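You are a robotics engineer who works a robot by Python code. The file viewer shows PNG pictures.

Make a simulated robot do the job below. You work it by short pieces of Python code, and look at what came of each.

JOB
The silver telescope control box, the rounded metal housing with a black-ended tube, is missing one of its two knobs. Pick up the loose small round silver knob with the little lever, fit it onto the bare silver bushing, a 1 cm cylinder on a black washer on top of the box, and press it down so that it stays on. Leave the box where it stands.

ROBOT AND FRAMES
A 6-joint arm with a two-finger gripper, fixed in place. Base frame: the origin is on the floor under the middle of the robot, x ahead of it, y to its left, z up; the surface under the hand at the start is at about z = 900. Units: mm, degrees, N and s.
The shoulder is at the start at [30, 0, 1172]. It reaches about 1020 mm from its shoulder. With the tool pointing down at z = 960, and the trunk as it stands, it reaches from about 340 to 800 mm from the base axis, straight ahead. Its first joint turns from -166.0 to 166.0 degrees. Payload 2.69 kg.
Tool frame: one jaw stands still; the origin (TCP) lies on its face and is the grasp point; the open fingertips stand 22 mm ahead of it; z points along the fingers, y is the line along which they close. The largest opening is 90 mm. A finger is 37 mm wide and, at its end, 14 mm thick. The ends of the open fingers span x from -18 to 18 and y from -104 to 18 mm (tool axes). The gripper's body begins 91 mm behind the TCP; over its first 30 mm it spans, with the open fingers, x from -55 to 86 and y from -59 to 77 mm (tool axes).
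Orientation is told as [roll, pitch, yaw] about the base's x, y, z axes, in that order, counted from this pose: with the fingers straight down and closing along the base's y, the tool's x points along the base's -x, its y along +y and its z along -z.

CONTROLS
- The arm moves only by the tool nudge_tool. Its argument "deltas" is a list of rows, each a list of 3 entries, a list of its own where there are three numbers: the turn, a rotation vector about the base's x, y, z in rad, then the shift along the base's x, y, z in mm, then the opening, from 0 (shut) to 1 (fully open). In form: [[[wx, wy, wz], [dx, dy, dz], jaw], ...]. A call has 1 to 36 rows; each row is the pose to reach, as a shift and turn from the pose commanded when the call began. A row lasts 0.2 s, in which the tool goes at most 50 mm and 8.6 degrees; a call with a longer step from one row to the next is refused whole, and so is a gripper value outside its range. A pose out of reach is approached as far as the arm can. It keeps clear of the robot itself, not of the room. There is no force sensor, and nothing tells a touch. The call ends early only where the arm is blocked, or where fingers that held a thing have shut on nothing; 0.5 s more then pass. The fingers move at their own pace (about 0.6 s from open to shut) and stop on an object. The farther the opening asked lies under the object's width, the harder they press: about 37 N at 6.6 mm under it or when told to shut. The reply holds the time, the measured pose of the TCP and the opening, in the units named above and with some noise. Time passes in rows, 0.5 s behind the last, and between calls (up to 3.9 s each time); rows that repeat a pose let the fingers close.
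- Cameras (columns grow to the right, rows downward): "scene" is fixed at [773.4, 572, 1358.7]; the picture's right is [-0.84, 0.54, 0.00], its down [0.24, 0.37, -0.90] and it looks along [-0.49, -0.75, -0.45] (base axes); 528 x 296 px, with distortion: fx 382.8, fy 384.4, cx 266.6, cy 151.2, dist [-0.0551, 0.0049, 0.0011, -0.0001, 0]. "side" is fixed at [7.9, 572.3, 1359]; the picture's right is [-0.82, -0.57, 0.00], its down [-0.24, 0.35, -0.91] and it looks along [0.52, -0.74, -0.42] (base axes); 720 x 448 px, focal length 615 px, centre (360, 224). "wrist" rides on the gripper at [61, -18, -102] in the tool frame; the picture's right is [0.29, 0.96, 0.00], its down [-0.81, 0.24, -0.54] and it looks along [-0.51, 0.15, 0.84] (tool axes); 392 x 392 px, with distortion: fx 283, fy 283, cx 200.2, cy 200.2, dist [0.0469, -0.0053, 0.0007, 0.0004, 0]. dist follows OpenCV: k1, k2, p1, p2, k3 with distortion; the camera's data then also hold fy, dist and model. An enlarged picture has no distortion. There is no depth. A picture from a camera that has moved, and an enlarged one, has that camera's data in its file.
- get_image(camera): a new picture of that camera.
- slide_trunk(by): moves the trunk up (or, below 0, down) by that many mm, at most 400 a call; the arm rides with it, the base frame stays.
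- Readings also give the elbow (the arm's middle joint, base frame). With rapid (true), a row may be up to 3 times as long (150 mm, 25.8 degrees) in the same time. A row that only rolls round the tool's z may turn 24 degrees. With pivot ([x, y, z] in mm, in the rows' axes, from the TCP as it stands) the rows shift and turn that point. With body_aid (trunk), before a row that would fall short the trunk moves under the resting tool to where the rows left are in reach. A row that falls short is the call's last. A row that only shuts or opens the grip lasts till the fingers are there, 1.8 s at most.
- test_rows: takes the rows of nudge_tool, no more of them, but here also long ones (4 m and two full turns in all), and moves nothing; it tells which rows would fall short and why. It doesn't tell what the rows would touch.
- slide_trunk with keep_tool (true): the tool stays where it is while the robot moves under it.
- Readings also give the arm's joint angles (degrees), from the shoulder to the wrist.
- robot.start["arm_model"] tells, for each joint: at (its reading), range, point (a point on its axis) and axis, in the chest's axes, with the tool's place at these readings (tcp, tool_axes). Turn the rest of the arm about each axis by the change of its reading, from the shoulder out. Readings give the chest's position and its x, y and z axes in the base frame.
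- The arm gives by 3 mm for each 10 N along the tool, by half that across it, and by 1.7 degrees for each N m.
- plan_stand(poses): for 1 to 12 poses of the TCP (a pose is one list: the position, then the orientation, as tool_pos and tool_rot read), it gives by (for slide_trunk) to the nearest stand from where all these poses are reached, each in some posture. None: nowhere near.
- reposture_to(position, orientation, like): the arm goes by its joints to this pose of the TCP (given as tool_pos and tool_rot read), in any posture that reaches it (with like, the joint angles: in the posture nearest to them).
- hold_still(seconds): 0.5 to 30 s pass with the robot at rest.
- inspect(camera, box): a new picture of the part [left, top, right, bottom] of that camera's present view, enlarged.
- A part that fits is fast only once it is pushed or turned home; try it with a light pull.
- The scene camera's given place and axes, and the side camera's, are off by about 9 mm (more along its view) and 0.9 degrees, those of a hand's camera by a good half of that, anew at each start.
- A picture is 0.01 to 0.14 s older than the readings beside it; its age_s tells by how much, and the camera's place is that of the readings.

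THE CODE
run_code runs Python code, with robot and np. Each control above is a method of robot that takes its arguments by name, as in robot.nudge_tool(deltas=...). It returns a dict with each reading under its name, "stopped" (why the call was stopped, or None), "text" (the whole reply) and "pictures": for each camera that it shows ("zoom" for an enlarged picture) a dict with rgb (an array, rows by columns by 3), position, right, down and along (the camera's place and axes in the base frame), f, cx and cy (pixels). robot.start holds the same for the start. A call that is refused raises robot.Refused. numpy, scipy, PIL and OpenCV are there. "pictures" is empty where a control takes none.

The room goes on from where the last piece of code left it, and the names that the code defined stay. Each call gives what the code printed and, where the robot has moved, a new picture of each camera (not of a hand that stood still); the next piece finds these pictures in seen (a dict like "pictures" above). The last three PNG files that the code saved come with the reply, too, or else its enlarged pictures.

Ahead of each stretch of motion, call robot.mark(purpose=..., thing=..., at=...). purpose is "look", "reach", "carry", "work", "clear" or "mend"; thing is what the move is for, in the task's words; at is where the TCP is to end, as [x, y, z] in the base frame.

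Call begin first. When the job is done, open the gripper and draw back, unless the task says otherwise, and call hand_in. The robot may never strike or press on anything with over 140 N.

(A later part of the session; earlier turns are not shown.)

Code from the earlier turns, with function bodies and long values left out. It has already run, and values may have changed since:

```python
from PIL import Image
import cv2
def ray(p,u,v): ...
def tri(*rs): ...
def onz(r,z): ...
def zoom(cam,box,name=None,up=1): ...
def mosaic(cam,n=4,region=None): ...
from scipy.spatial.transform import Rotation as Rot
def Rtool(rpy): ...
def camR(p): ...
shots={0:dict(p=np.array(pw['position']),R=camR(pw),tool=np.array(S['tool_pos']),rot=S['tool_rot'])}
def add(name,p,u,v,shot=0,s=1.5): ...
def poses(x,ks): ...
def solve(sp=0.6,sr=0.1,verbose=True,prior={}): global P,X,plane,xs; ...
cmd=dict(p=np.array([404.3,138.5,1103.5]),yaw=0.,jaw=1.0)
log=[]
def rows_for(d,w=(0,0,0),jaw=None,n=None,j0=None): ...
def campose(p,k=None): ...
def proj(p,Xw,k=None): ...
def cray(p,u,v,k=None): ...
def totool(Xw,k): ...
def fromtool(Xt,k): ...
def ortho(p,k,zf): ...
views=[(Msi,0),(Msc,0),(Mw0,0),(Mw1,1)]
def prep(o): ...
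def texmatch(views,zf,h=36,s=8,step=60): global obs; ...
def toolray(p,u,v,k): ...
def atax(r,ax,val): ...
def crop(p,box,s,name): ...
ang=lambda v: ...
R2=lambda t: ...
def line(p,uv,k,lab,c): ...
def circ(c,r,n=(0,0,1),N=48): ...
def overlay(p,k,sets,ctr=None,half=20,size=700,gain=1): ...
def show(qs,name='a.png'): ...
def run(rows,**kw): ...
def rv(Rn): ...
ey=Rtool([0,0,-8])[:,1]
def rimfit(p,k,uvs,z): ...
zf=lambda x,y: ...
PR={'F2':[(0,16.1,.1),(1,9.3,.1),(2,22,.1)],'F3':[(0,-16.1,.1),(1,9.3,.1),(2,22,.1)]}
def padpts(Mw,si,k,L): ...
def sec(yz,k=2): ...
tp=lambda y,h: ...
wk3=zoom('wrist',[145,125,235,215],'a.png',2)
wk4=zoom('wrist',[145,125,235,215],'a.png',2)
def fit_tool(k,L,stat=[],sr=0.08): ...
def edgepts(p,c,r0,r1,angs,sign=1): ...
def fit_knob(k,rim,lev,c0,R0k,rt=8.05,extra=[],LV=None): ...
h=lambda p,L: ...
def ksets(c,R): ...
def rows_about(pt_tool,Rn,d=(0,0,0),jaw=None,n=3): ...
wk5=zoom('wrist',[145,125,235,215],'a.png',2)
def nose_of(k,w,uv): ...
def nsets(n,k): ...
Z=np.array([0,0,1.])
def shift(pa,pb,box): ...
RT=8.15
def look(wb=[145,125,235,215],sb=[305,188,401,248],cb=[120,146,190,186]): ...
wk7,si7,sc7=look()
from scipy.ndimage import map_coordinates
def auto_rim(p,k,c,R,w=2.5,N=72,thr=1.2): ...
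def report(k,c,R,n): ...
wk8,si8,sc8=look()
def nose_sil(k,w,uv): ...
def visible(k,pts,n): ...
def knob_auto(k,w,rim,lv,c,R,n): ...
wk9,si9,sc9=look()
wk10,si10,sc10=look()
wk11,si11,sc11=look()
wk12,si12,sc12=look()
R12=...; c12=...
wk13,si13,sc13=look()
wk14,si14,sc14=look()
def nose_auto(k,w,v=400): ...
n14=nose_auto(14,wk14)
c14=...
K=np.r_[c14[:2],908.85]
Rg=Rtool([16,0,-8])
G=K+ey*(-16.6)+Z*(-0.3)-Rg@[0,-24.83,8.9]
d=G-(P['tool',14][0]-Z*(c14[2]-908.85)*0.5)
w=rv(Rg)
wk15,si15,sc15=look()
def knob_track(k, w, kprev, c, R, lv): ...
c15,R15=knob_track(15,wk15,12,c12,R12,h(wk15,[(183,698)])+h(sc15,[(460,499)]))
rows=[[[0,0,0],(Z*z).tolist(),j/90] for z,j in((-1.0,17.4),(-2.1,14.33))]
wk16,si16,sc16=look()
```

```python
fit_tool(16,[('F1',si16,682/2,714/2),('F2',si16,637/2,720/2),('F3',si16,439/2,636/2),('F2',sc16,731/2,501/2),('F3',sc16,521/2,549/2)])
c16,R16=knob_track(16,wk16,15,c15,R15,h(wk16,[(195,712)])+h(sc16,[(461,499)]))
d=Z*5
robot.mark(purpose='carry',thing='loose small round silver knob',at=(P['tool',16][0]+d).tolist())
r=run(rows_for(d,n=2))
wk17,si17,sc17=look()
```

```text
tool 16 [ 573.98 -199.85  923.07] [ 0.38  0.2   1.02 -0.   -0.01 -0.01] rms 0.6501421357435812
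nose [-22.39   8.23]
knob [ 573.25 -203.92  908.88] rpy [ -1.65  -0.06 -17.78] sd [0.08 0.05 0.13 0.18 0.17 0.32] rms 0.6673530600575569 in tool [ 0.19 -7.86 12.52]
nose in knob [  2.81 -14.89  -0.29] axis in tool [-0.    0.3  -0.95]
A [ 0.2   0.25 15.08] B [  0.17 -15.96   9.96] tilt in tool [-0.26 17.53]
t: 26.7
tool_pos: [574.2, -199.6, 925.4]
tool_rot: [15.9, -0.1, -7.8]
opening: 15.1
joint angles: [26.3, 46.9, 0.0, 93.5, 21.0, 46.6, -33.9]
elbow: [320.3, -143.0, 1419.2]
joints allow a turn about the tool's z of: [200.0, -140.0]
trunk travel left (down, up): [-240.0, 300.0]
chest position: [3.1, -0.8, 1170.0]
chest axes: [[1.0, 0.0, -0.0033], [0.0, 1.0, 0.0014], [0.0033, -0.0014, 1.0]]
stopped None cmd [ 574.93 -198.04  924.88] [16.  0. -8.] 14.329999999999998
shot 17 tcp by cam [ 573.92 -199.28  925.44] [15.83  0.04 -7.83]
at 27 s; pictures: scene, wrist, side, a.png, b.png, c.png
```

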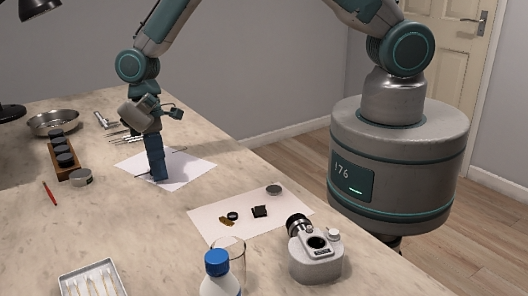

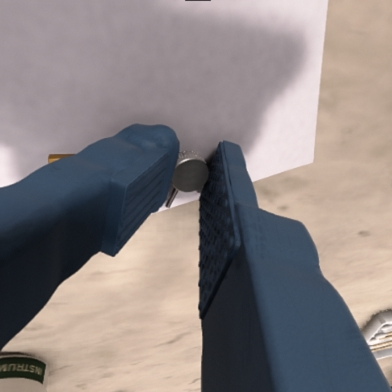

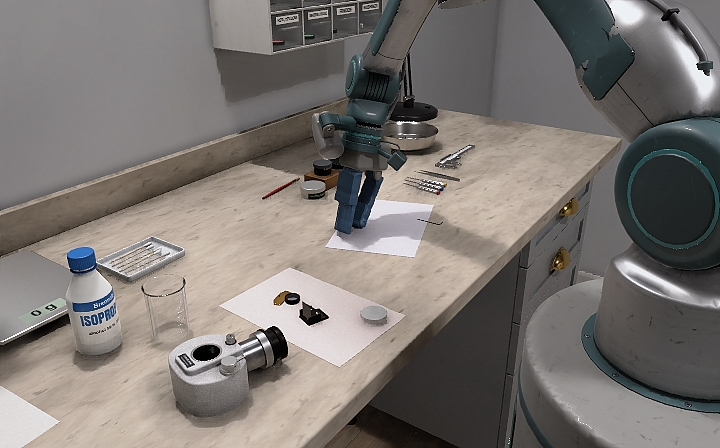

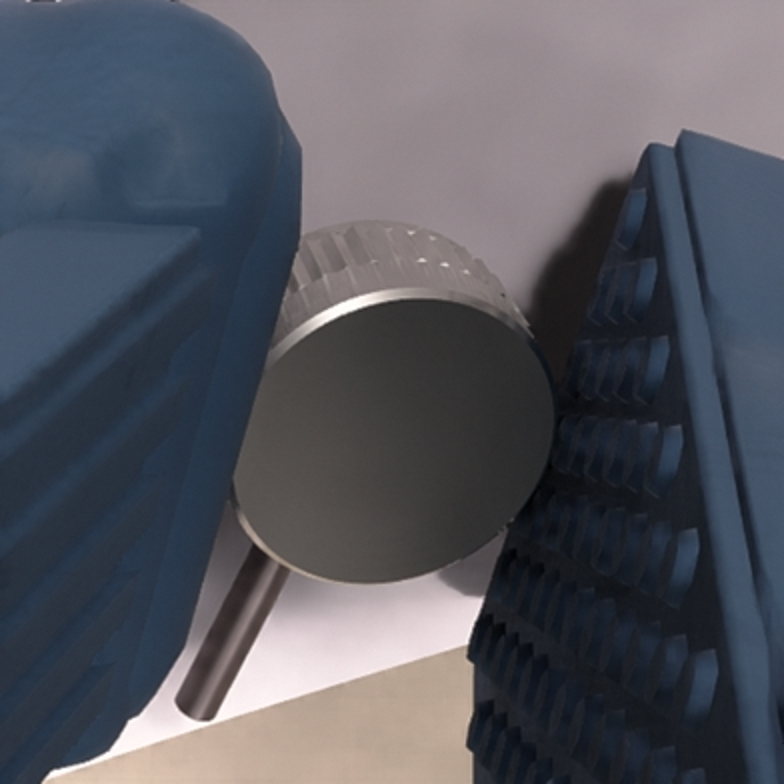

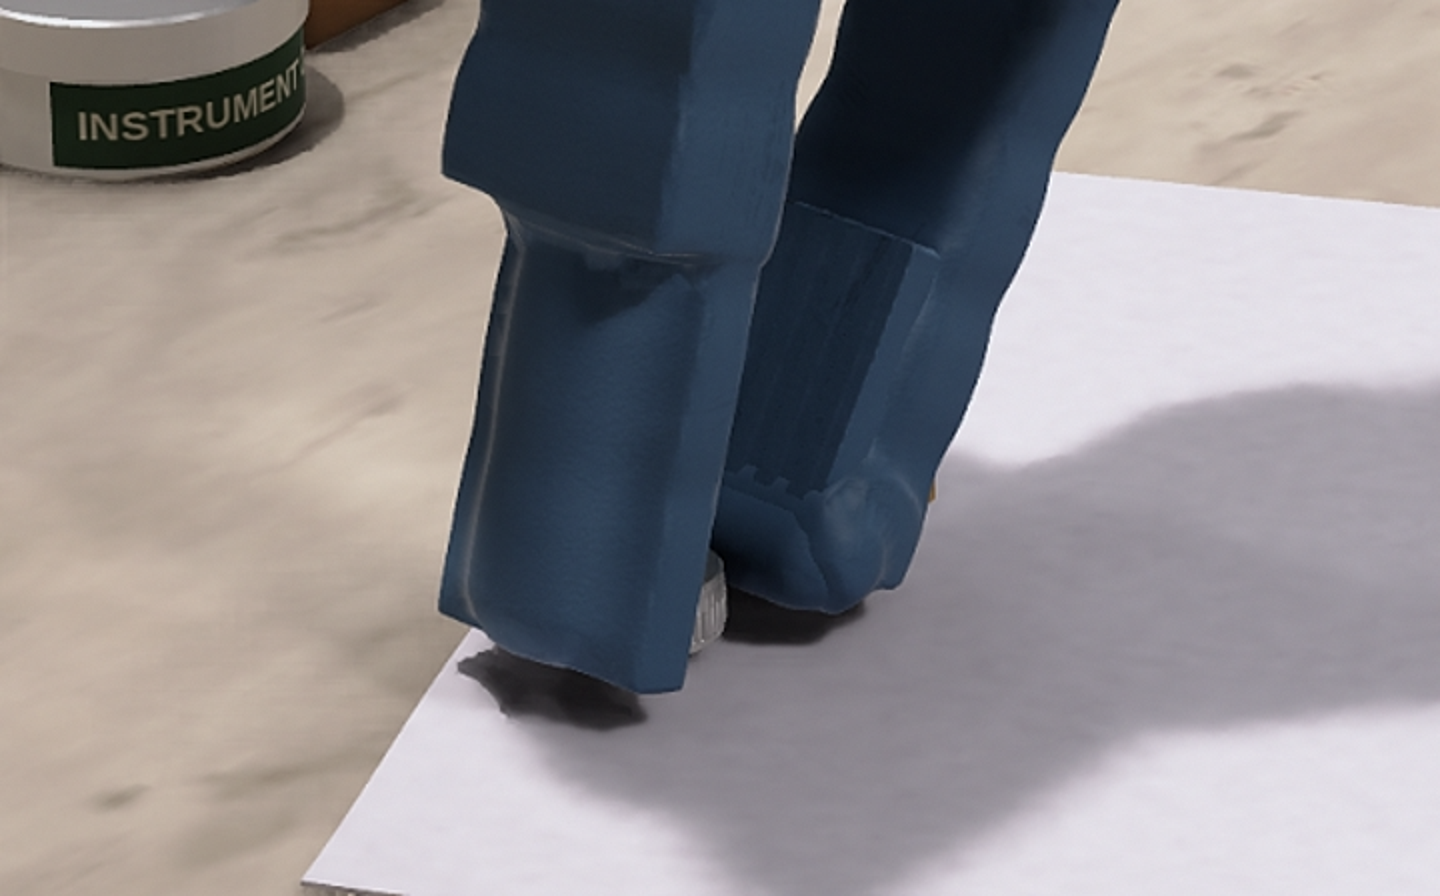

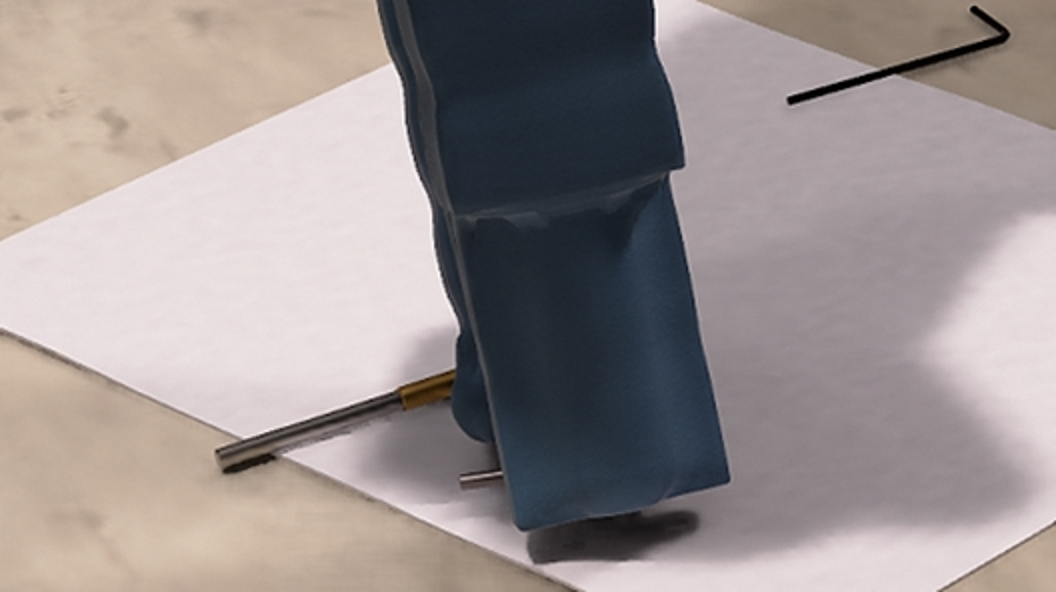

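```python
fit_tool(17,[('F1',si17,681/2,689/2),('F2',si17,636/2,695/2),('F3',si17,438/2,611/2),('F2',sc17,730/2,483/2),('F3',sc17,520/2,531/2)])
c17,R17=knob_track(17,wk17,16,c16,R16,h(wk17,[(195,713)])+h(sc17,[(460,481)]))
r=robot.hold_still(seconds=2);print(r['text'])
wk17b=zoom('wrist',[145,125,235,215],'a.png',2)
c17b,R17b=knob_track(17,wk17b,17,c17,R17,h(wk17b,[(195,713)]))
```

```text
tool 17 [ 573.8  -199.41  926.5 ] [-0.12 -0.13  1.06 -0.   -0.01 -0.01] rms 0.6357023314628802
nose [-22.33   8.21]
knob [ 573.04 -203.49  912.36] rpy [ -1.81  -0.16 -17.83] sd [0.08 0.05 0.13 0.18 0.17 0.32] rms 0.4109414841459429 in tool [ 0.19 -7.84 12.48]
nose in knob [  2.81 -14.84  -0.32] axis in tool [-0.    0.3  -0.95]
A [ 0.19  0.26 15.05] B [  0.18 -15.94   9.9 ] tilt in tool [-0.13 17.64]
t: 28.8
tool_pos: [574.4, -199.7, 925.5]
tool_rot: [15.9, -0.1, -7.8]
opening: 15.1
joint angles: [26.3, 46.9, 0.0, 93.4, 21.0, 46.6, -33.9]
elbow: [320.3, -143.0, 1419.2]
trunk travel left (down, up): [-240.0, 300.0]
chest position: [3.2, -0.8, 1170.0]
chest axes: [[1.0, 0.0, -0.0034], [0.0, 1.0, 0.0014], [0.0034, -0.0014, 1.0]]
nose [-22.33   8.21]
knob [ 573.04 -203.49  912.36] rpy [ -1.81  -0.17 -17.84] sd [0.08 0.05 0.14 0.18 0.18 0.33] rms 0.45270774177680984 in tool [ 0.19 -7.84 12.48]
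nose in knob [  2.81 -14.83  -0.32] axis in tool [-0.    0.3  -0.95]
A [ 0.19  0.26 15.05] B [  0.18 -15.94   9.9 ] tilt in tool [-0.12 17.64]
at 29 s; pictures: scene, wrist, side, a.png
```

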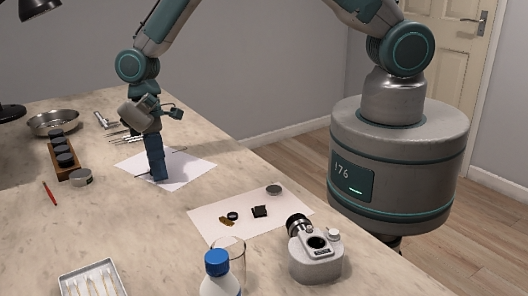

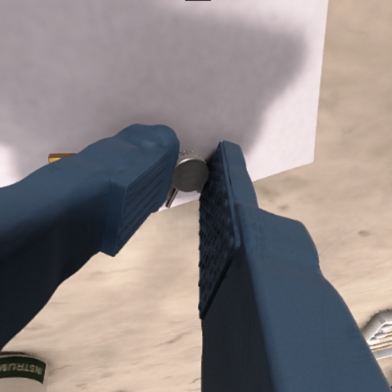

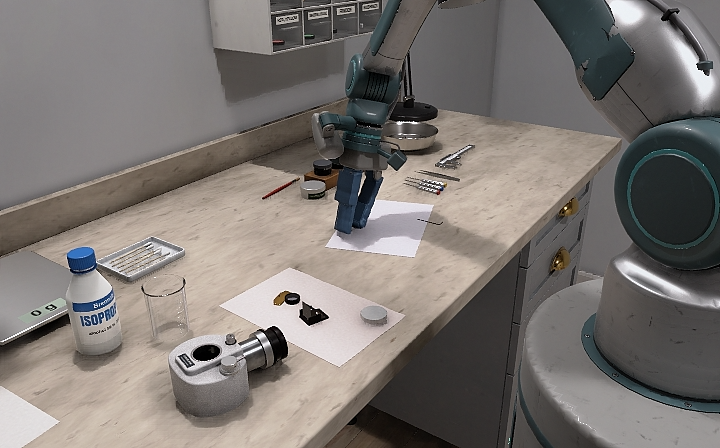

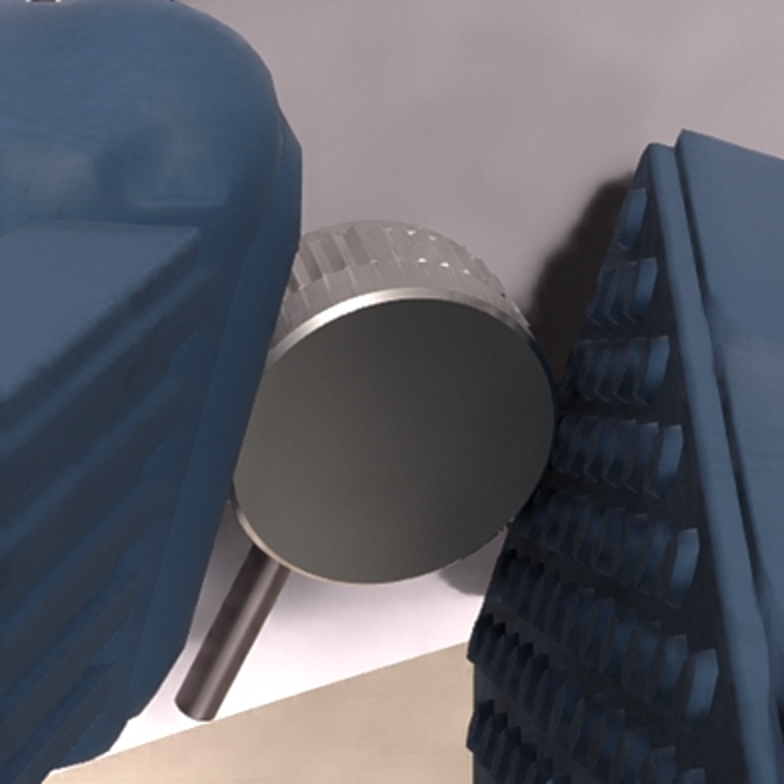

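```python
B=X['bush'].copy();print(B,X['k2'],X['L1'])
cT=totool(c17b,17);RkT=P['tool',17][1].T@R17b;botT=cT-7.5*RkT[:,2];print(cT,botT)
bs=zoom('side',[175,318,295,393]);bc=zoom('scene',[274,210,362,260])
def top(p,z):
    x,y=np.meshgrid(B[0]+np.arange(60,-60,-.2),B[1]+np.arange(60,-60,-.2),indexing='ij')
    uv=(proj(p,np.stack([x,y,0*x+z],-1))-.5).astype(np.float32);im=cv2.remap(p['rgb'],uv[...,0],uv[...,1],cv2.INTER_CUBIC)
    Rz=Rtool([0,0,38])
    for box in([(-18.5,-8),(18.5,-8),(18.5,-28),(-18.5,-28)],[(-16,10.5),(16,10.5),(16,25),(-16,25)]):
        q=np.array([Rz@[a,b,0] for a,b in box]);cv2.polylines(im,[np.int32(np.c_[300-q[:,1]*5,300-q[:,0]*5])],True,(255,0,0),1)
    return im
Image.fromarray(np.hstack([top(bs,951.5),top(bc,951.5)])).save('a.png')
Rp=Rtool([17.7,0.1,38]);print('axis',Rp@RkT[:,2])
u=(B-c17b);u[2]=0;u/=np.linalg.norm(u)
G1=B-u*14+Z*22-Rp@botT;d=G1-P['tool',17][0];w=Rot.from_matrix(Rp@P['tool',17][1].T).as_rotvec();print(G1,d,np.degrees(w))
mj=lambda t:10*t**3-15*t**4+6*t**5
ss=lambda t:t*t*(3-2*t)
n=26;rows=[[(w*mj(i/n)).tolist(),[d[0]*mj(i/n),d[1]*mj(i/n),d[2]*ss(min(1,i/n/.72))],cmd['jaw']] for i in range(1,n+1)]
for q in rows[::2]:print(c17b-Z*7.5+q[1])
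print(robot.test_rows(deltas=rows)['text'])
```

```text
[451.03 191.85 960.21] [423.48 221.18 956.44] [452.5  243.02 952.24]
[ 0.19 -7.84 12.48] [  0.2  -10.12  19.63]
axis [0. 0. 1.]
[ 453.09  181.52 1003.98] [-120.71  380.93   77.48] [ 1.84  0.57 45.83]
[ 572.98 -203.28  905.5 ]
[ 571.5  -198.6   910.19]
[ 566.75 -183.61  918.49]
[ 557.98 -155.94  929.25]
[ 545.37 -116.17  941.36]
[529.83 -67.1  953.67]
[512.69 -13.02 965.06]
[495.55  41.06 974.37]
[480.    90.12 980.5 ]
[467.4  129.89 982.34]
[458.63 157.56 982.34]
[453.88 172.56 982.34]
[452.4  177.24 982.34]
every row is in reach
at 29 s; pictures: scene, wrist, side, a.png
```

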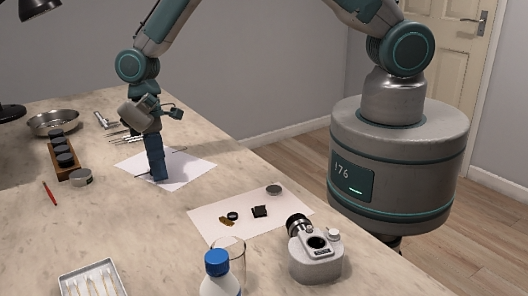

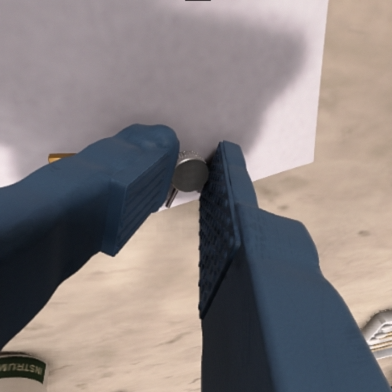

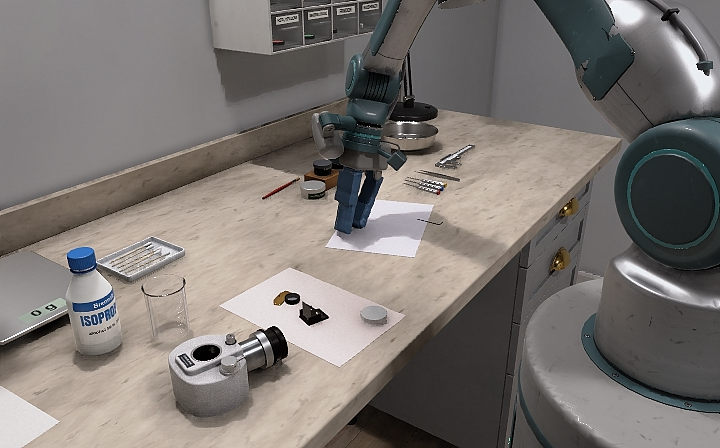

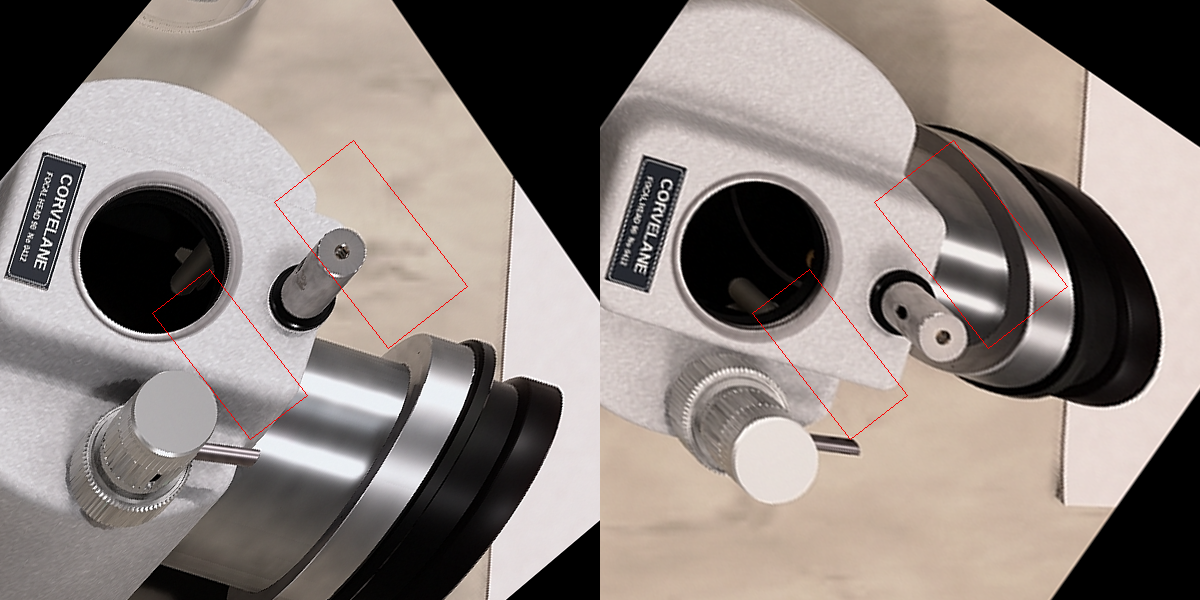

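```python
robot.mark(purpose='carry',thing='loose small round silver knob',at=G1.tolist())
r=run(rows)
SB=[175,300,295,375];CB=[274,200,362,250]
wk18,si18,sc18=look(wb=[145,125,235,215],sb=SB,cb=CB)
Mw18=mosaic('wrist');Image.fromarray(Mw18['rgb']).save('a.png')
```

```text
t: 34.8
tool_pos: [453.5, 180.8, 1003.4]
tool_rot: [17.7, 0.0, 37.7]
opening: 15.1
joint angles: [-14.9, 28.2, 0.0, 115.4, 23.0, 45.8, -40.4]
elbow: [248.9, 57.5, 1509.8]
joints allow a turn about the tool's z of: [210.0, -130.0]
trunk travel left (down, up): [-240.0, 300.0]
chest position: [3.7, 1.4, 1170.7]
chest axes: [[1.0, 0.0, -0.0028], [0.0, 1.0, -0.0007], [0.0028, 0.0007, 1.0]]
stopped None cmd [ 454.22  182.88 1002.36] [17.87  0.07 37.84] 14.329999999999998
shot 18 tcp by cam [ 453.94  181.58 1003.3 ] [17.77  0.05 37.81]
at 35 s; pictures: scene, wrist, side, b.png, c.png, a.png
```

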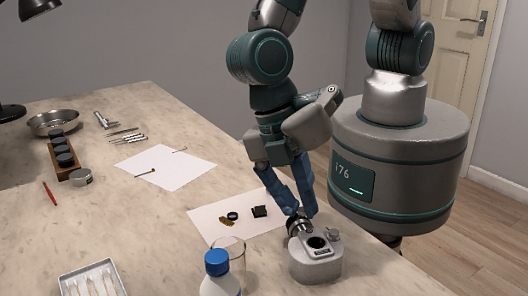

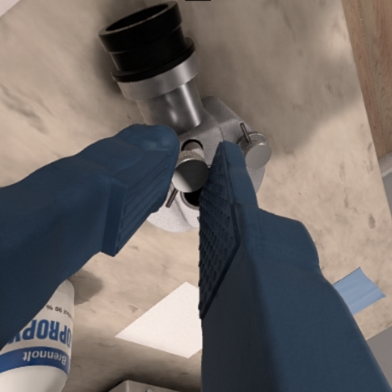

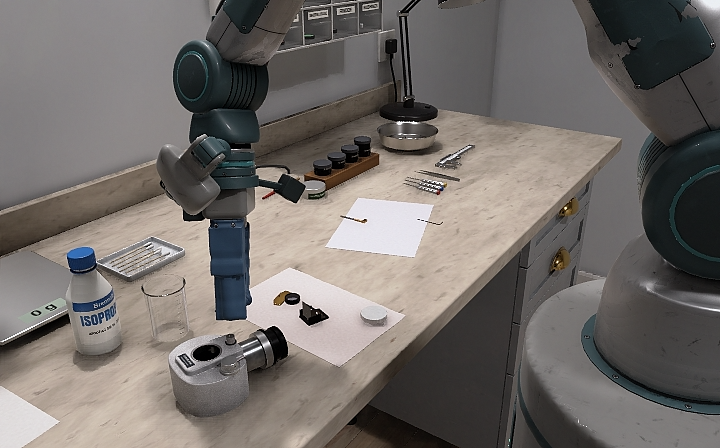

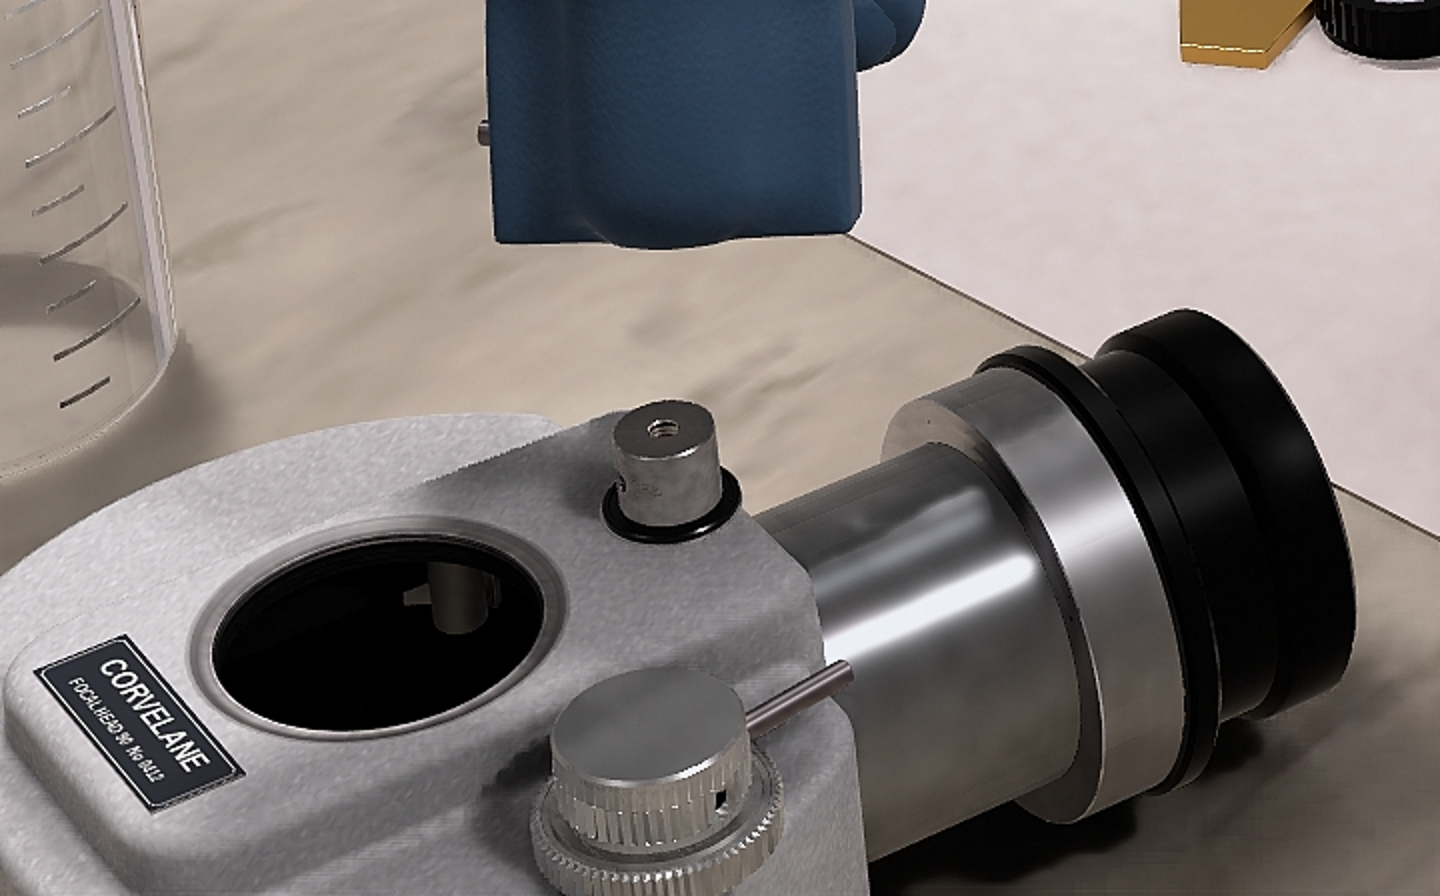

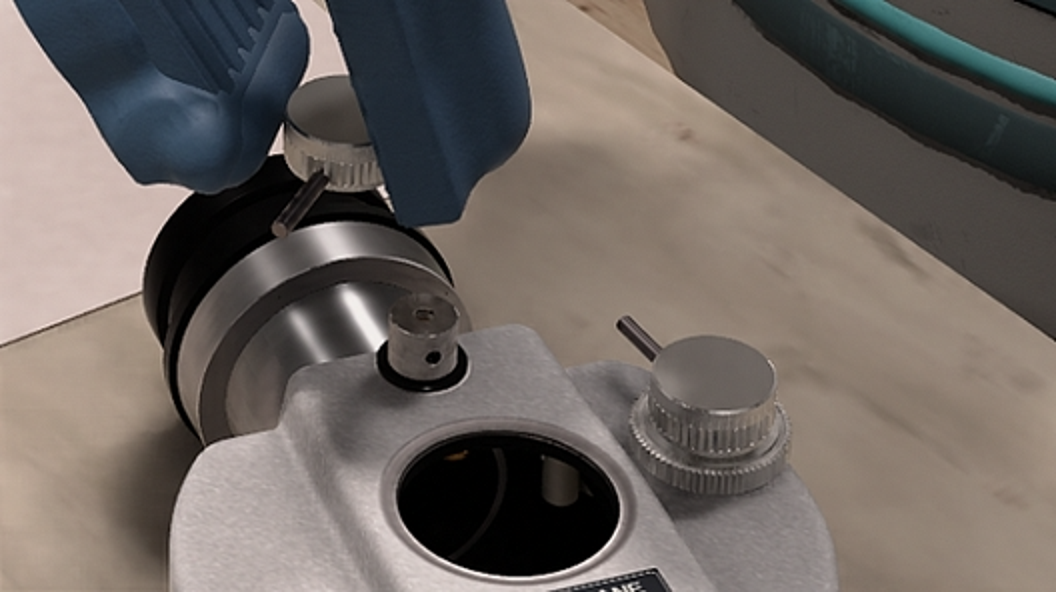

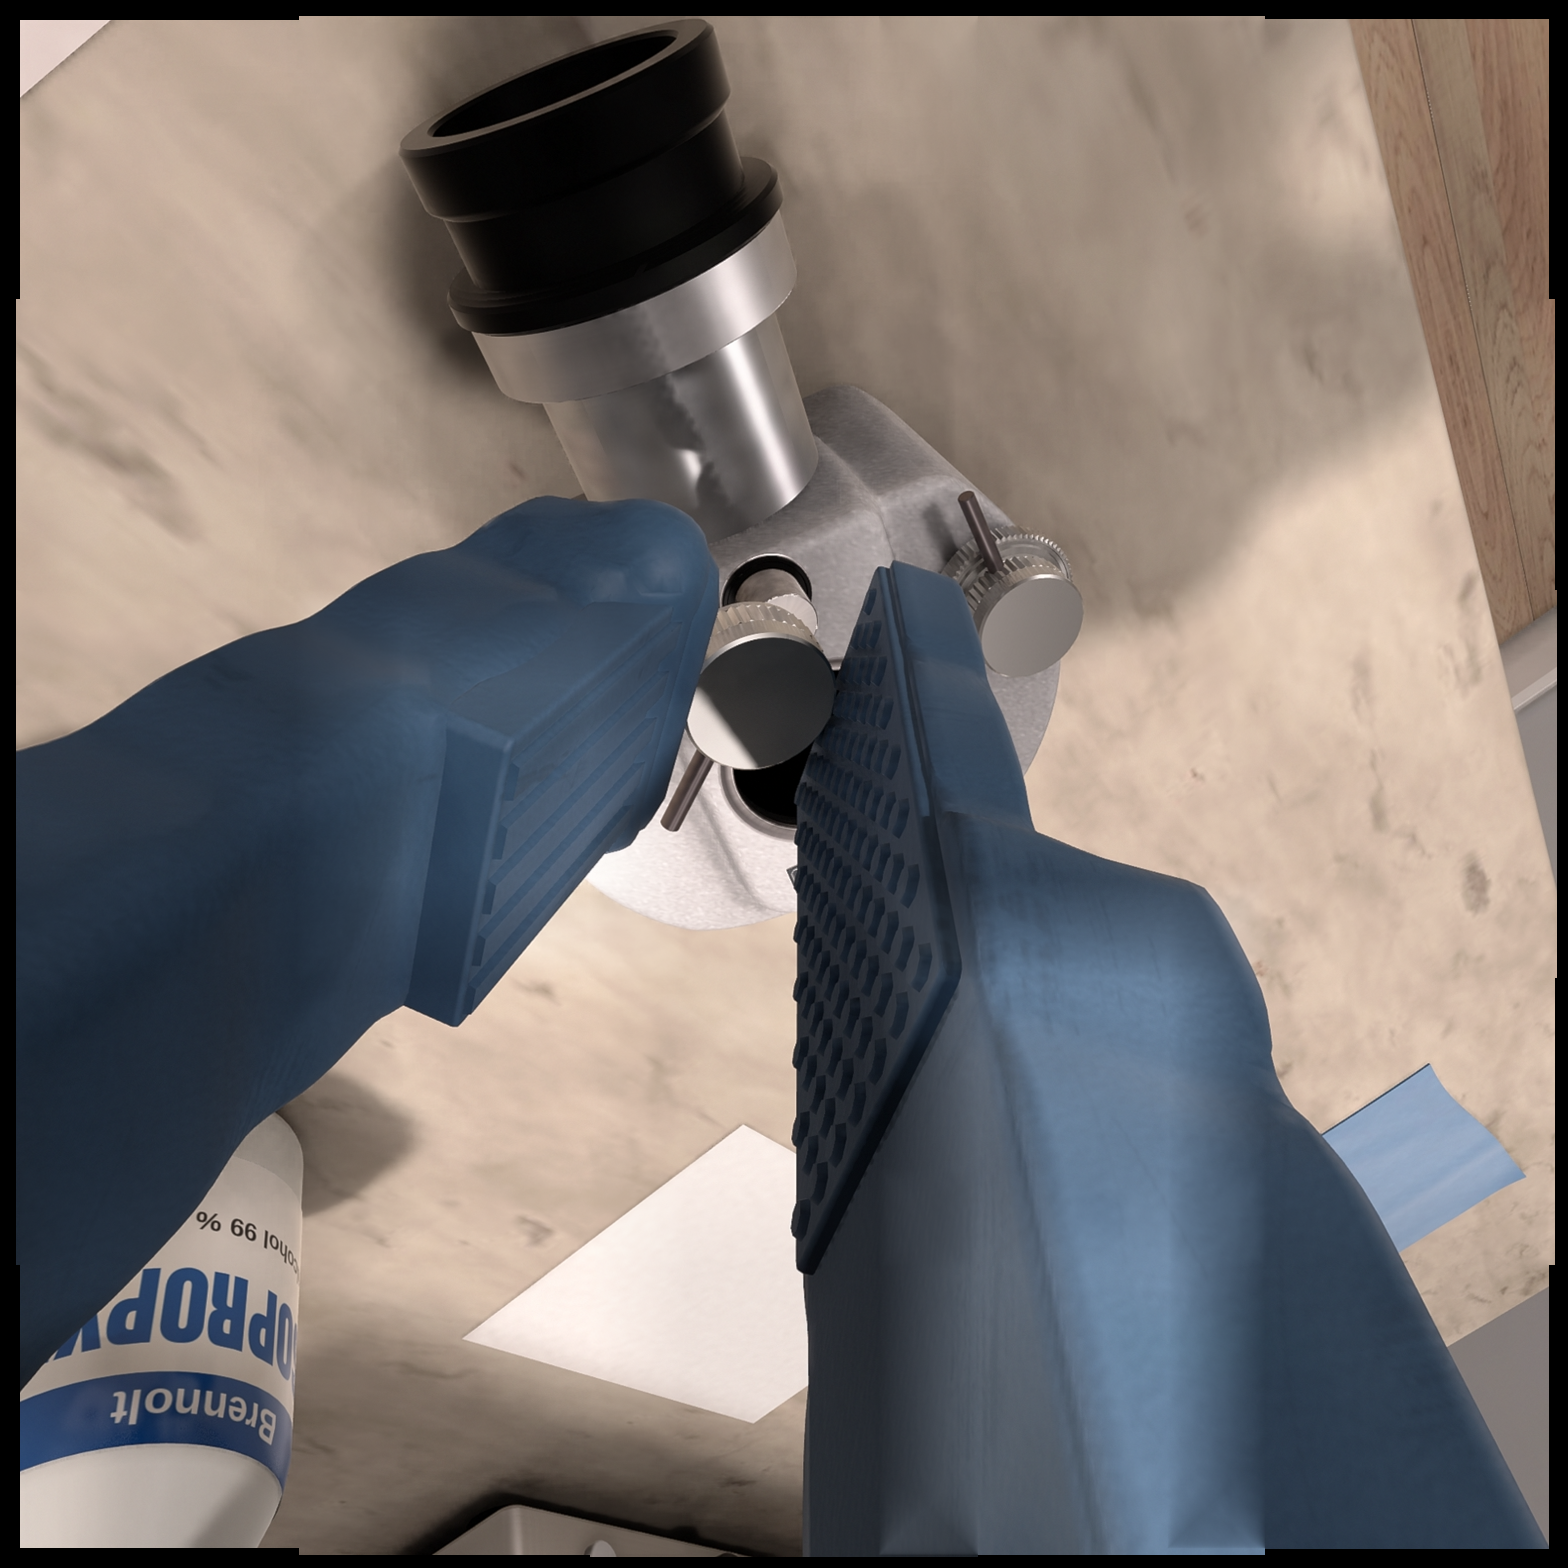

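```python
Pold=dict(P);Xold=dict(X);xs_old=xs.copy()
add('k2',Mw18,1031.5,627.5,18);add('lev2',Mw18,966,496,18,s=2);add('pC',Mw18,743.5,1123.5,18)
add('F2',si18,851/2,233/2,18,s=3);add('F3',si18,495/2,243/2,18,s=3);add('F3',sc18,460/2,222/2,18,s=2)
allshots=dict(shots)
def solve_on(ks,**kw):
    global shots
    keep=shots;shots={k:keep[k] for k in ks}
    try: solve(**kw)
    finally: shots=keep
solve_on([0,1,2,18],prior=PR,sr=0.15,sp=0.8,verbose=False)
zf=lambda x,y:900+plane[0]+plane[1]*(x-500)+plane[2]*y
views.append((Mw18,18));texmatch(views,zf,h=28,step=44);solve_on([0,1,2,18],prior=PR,sr=0.15,sp=0.8)
B=X['bush'].copy()
def bsets(): return [(circ(B,4.85),(255,0,0)),(circ(B-Z*7.5,4.9),(0,200,0)),(circ(B-Z*8.2,6.45),(0,150,255))]
wz=zoom('wrist',[160,130,225,195]);cz=zoom('scene',[284,202,340,236])
c=fromtool(cT,18);R=P['tool',18][1]@RkT;print(Rot.from_matrix(R).as_euler('xyz',degrees=True))
show([overlay(wk18,18,ksets(c,R)+bsets(),half=20,size=850),overlay(sc18,18,ksets(c,R)+bsets(),ctr=(c+B)/2-Z*4,half=24,size=850)],'a.png')
s2=[(circ(X['k2'],8.15),(255,0,0))]
show([overlay(p,18,s2,half=14,size=600) for p in(Mw18,si18,sc18)],'b.png')
```

```text
matches [498 497 153  92  44  34]
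it 14 n 1390 rms 0.19010334514578497
scene [-4.49  9.76 -5.94 -0.13  0.1   1.37] 
side [ 0.05 -1.04 -9.85  0.03 -0.07  0.17] 
wrist [-3.66  0.54  8.65  0.09 -0.03 -0.16] sd [0.32 0.32 0.31 0.11 0.11 0.11] 
plane 899.6907747343099 0.4774713533873476 [ 0.97 -0.91]
shot 0 [ 0.3  -0.7   0.21  0.03 -0.   -0.11] tool [ 404.62  138.6  1103.9 ] read [ 403.8  137.5 1102.9]
shot 1 [ 0.23 -0.26 -0.35 -0.04 -0.02  0.26] tool [ 559.67 -191.75 1000.66] read [ 559.3 -191.6 1000.1]
shot 2 [-0.34  0.56 -0.39  0.02 -0.01  0.02] tool [ 571.33 -206.57  937.01] read [ 572.2 -205.5  936.7]
shot 18 [-0.33  0.27  0.66 -0.06  0.04 -0.11] tool [ 453.61  181.84 1003.96] read [ 453.5  180.8 1003.4]
F1 [16.22  1.99 22.23] [0.13 0.06 0.21 0.36]
F2 [16.11  9.29 22.01] [0.86 0.15 0.17 0.91 0.27 1.45 0.24 0.51]
F3 [-16.11   9.31  21.99] [0.14 0.59 0.06 0.31 0.15 0.73 0.3  0.82]
L1 [452.78 242.58 952.16] [0.32 0.48 0.53]
L2 [455.89 250.64 951.03] [0.83 1.43 1.77]
L3 [480.87 242.89 951.15] [0.41 0.65 0.32]
L4 [477.74 234.5  951.81] [0.93 0.79 1.31]
bush [451.28 191.45 960.09] [0.26 0.33]
k2 [423.74 220.73 956.3 ] [0.61 0.65 0.1  0.38]
knob [ 571.27 -212.72  908.35] [0.43 0.66 0.31]
lev [ 592.74 -215.78  902.27] [0.08 0.63 0.19 0.46]
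lev2 [420.82 199.55 950.3 ] [1.44 0.36 0.76 0.55]
pA1 [363.19 105.84 900.75] [0.62 0.78 1.26]
pA2 [582.66  91.8  900.  ] [0.52 0.56]
pA3 [573.76 -47.56 900.68] [0.85 0.62 0.56]
pA4 [354.46 -32.82 901.6 ] [0.04 0.03]
pB1 [ 430.88 -189.36  899.55] [0.17 0.14]
pB2 [ 570.91 -135.84  900.97] [0.85 0.55 0.26 0.2 ]
pB3 [ 647.   -342.03  900.48] [0.41 0.41]
pB4 [ 506.85 -393.31  901.21] [0.33 0.29]
pC [553.96 347.39 899.62] [0.45 0.26 0.6 ]
[ 0.06  0.26 27.7 ]
at 35 s; pictures: a.png, b.png
```

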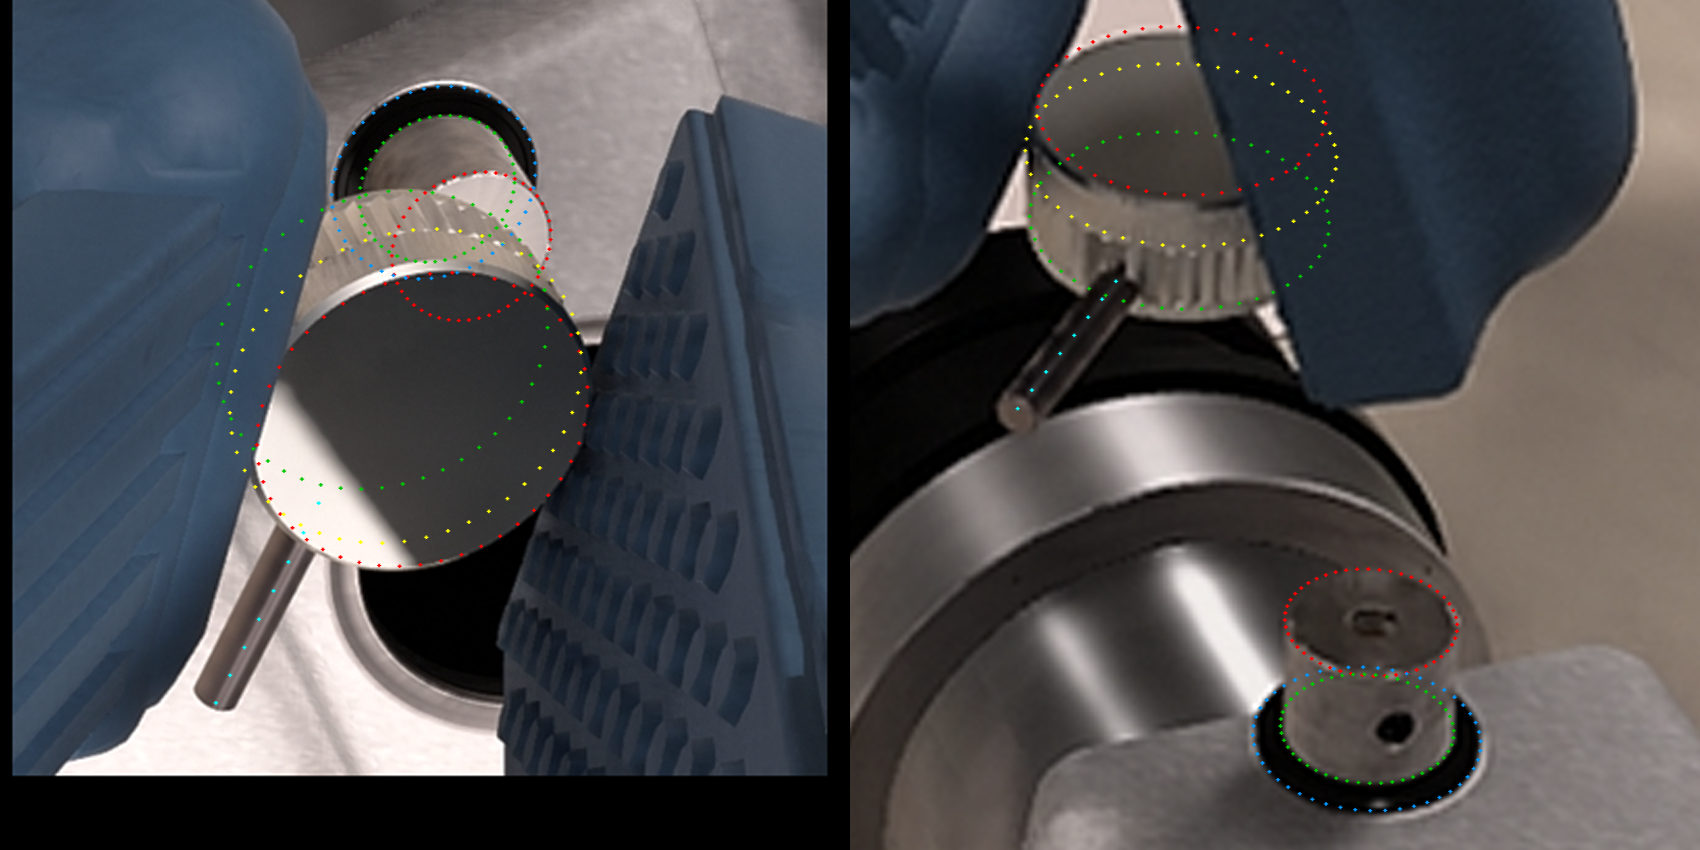

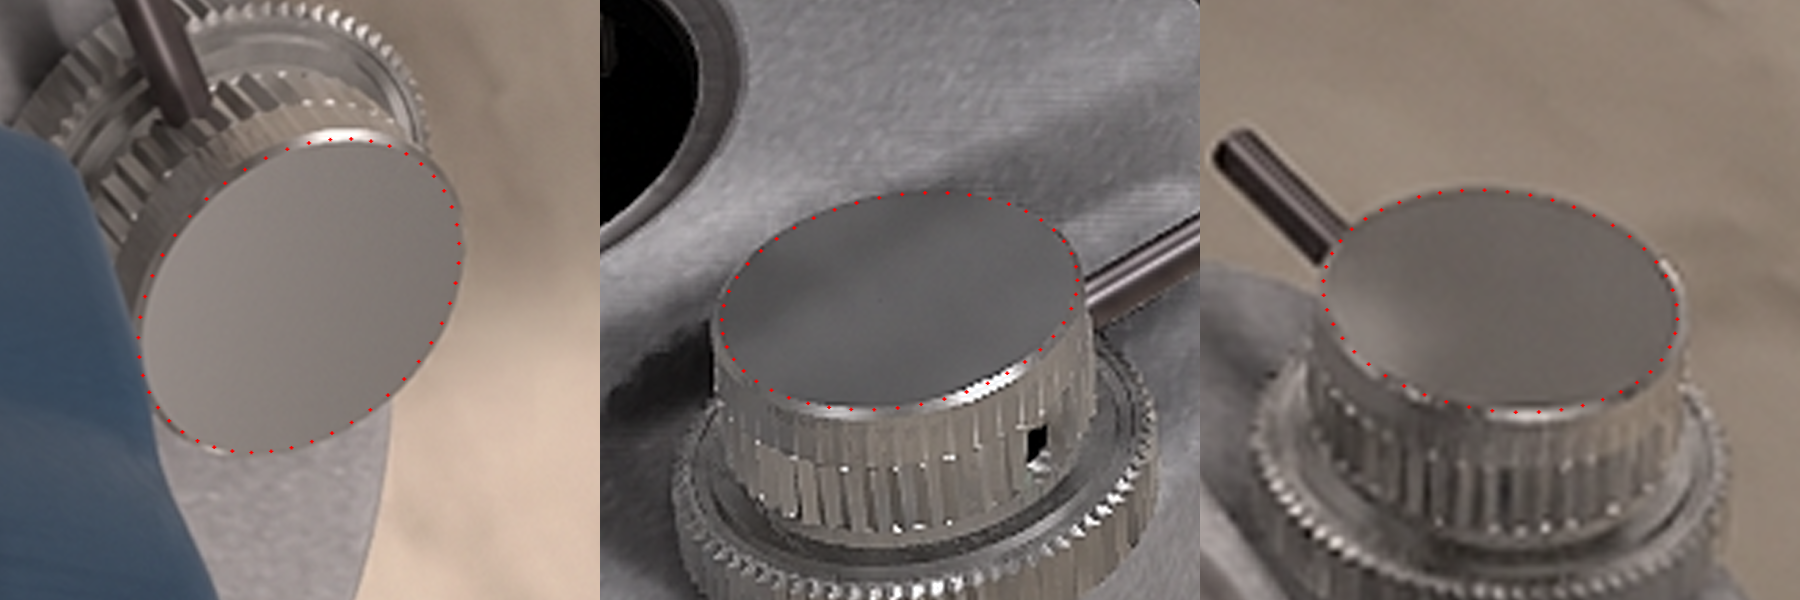

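```python
RT=8.18
q=overlay(sc18,18,[],ctr=(c+B)/2-Z*4,half=24,size=850)
def back(q,p,uv): return (p,np.array([(uv[0]-q['cx'])/q['f']*p['f']+p['cx'],(uv[1]-q['cy'])/q['f']*p['f']+p['cy']]))
n18=nose_auto(18,wk17b)
rim=visible(18,auto_rim(wk18,18,c,R),n18)
lv=h(wk18,[(195,713)])+[back(q,sc18,(1018-850,412))]
c18,R18=fit_knob(18,rim,lv,c,R,rt=RT)
c18,R18=fit_knob(18,visible(18,auto_rim(wk17b,18,c18,R18),n18),lv,c18,R18,rt=RT)
show([overlay(wk18,18,ksets(c18,R18),half=14,size=700),overlay(cz,18,ksets(c18,R18),half=14,size=700)],'d.png')
cT=totool(c18,18);RkT=P['tool',18][1].T@R18;botT=cT-7.6*RkT[:,2]
bot=fromtool(botT,18);d=B+Z*2.5-bot;print(bot,d)
rows=[[[0,0,0],np.r_[d[:2]*mj(min(1,i/6)),d[2]*mj(i/8)].tolist(),cmd['jaw']] for i in range(1,9)]
robot.mark(purpose='carry',thing='loose small round silver knob',at=(P['tool',18][0]+d).tolist())
r=run(rows)
wk19=zoom('wrist',[145,125,235,215]);si19=zoom('side',SB);sc19=zoom('scene',CB,'c.png',2)
Mw19=mosaic('wrist');Image.fromarray(Mw19['rgb'][350:1000,500:1250]).save('a.png')
```

```text
knob [455.73 178.88 989.57] rpy [-0.45  0.08 27.71] sd [0.02 0.09 0.13 0.16 0.19 0.31] rms 1.0732020921125767 in tool [ 0.11 -7.85 12.6 ]
knob [455.78 179.06 989.29] rpy [-0.    0.31 27.56] sd [0.02 0.09 0.13 0.16 0.19 0.31] rms 0.49408962121444105 in tool [-0.05 -7.83 12.89]
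[455.75 179.04 981.69] [ -4.47  12.41 -19.1 ]
t: 36.6
tool_pos: [449.6, 193.7, 984.2]
tool_rot: [17.7, 0.0, 37.7]
opening: 15.1
joint angles: [-16.4, 30.3, 0.0, 116.0, 24.5, 43.0, -40.8]
elbow: [256.5, 67.7, 1504.1]
joints allow a turn about the tool's z of: [210.0, -130.0]
trunk travel left (down, up): [-240.0, 300.0]
chest position: [3.7, 1.5, 1170.7]
chest axes: [[1.0, 0.0, -0.0028], [0.0, 1.0, -0.0008], [0.0028, 0.0008, 1.0]]
stopped None cmd [449.76 195.29 983.26] [17.87  0.07 37.84] 14.329999999999998
shot 19 tcp by cam [448.97 193.09 982.34] [17.68  0.14 37.84]
at 37 s; pictures: scene, wrist, side, d.png, c.png, a.png
```

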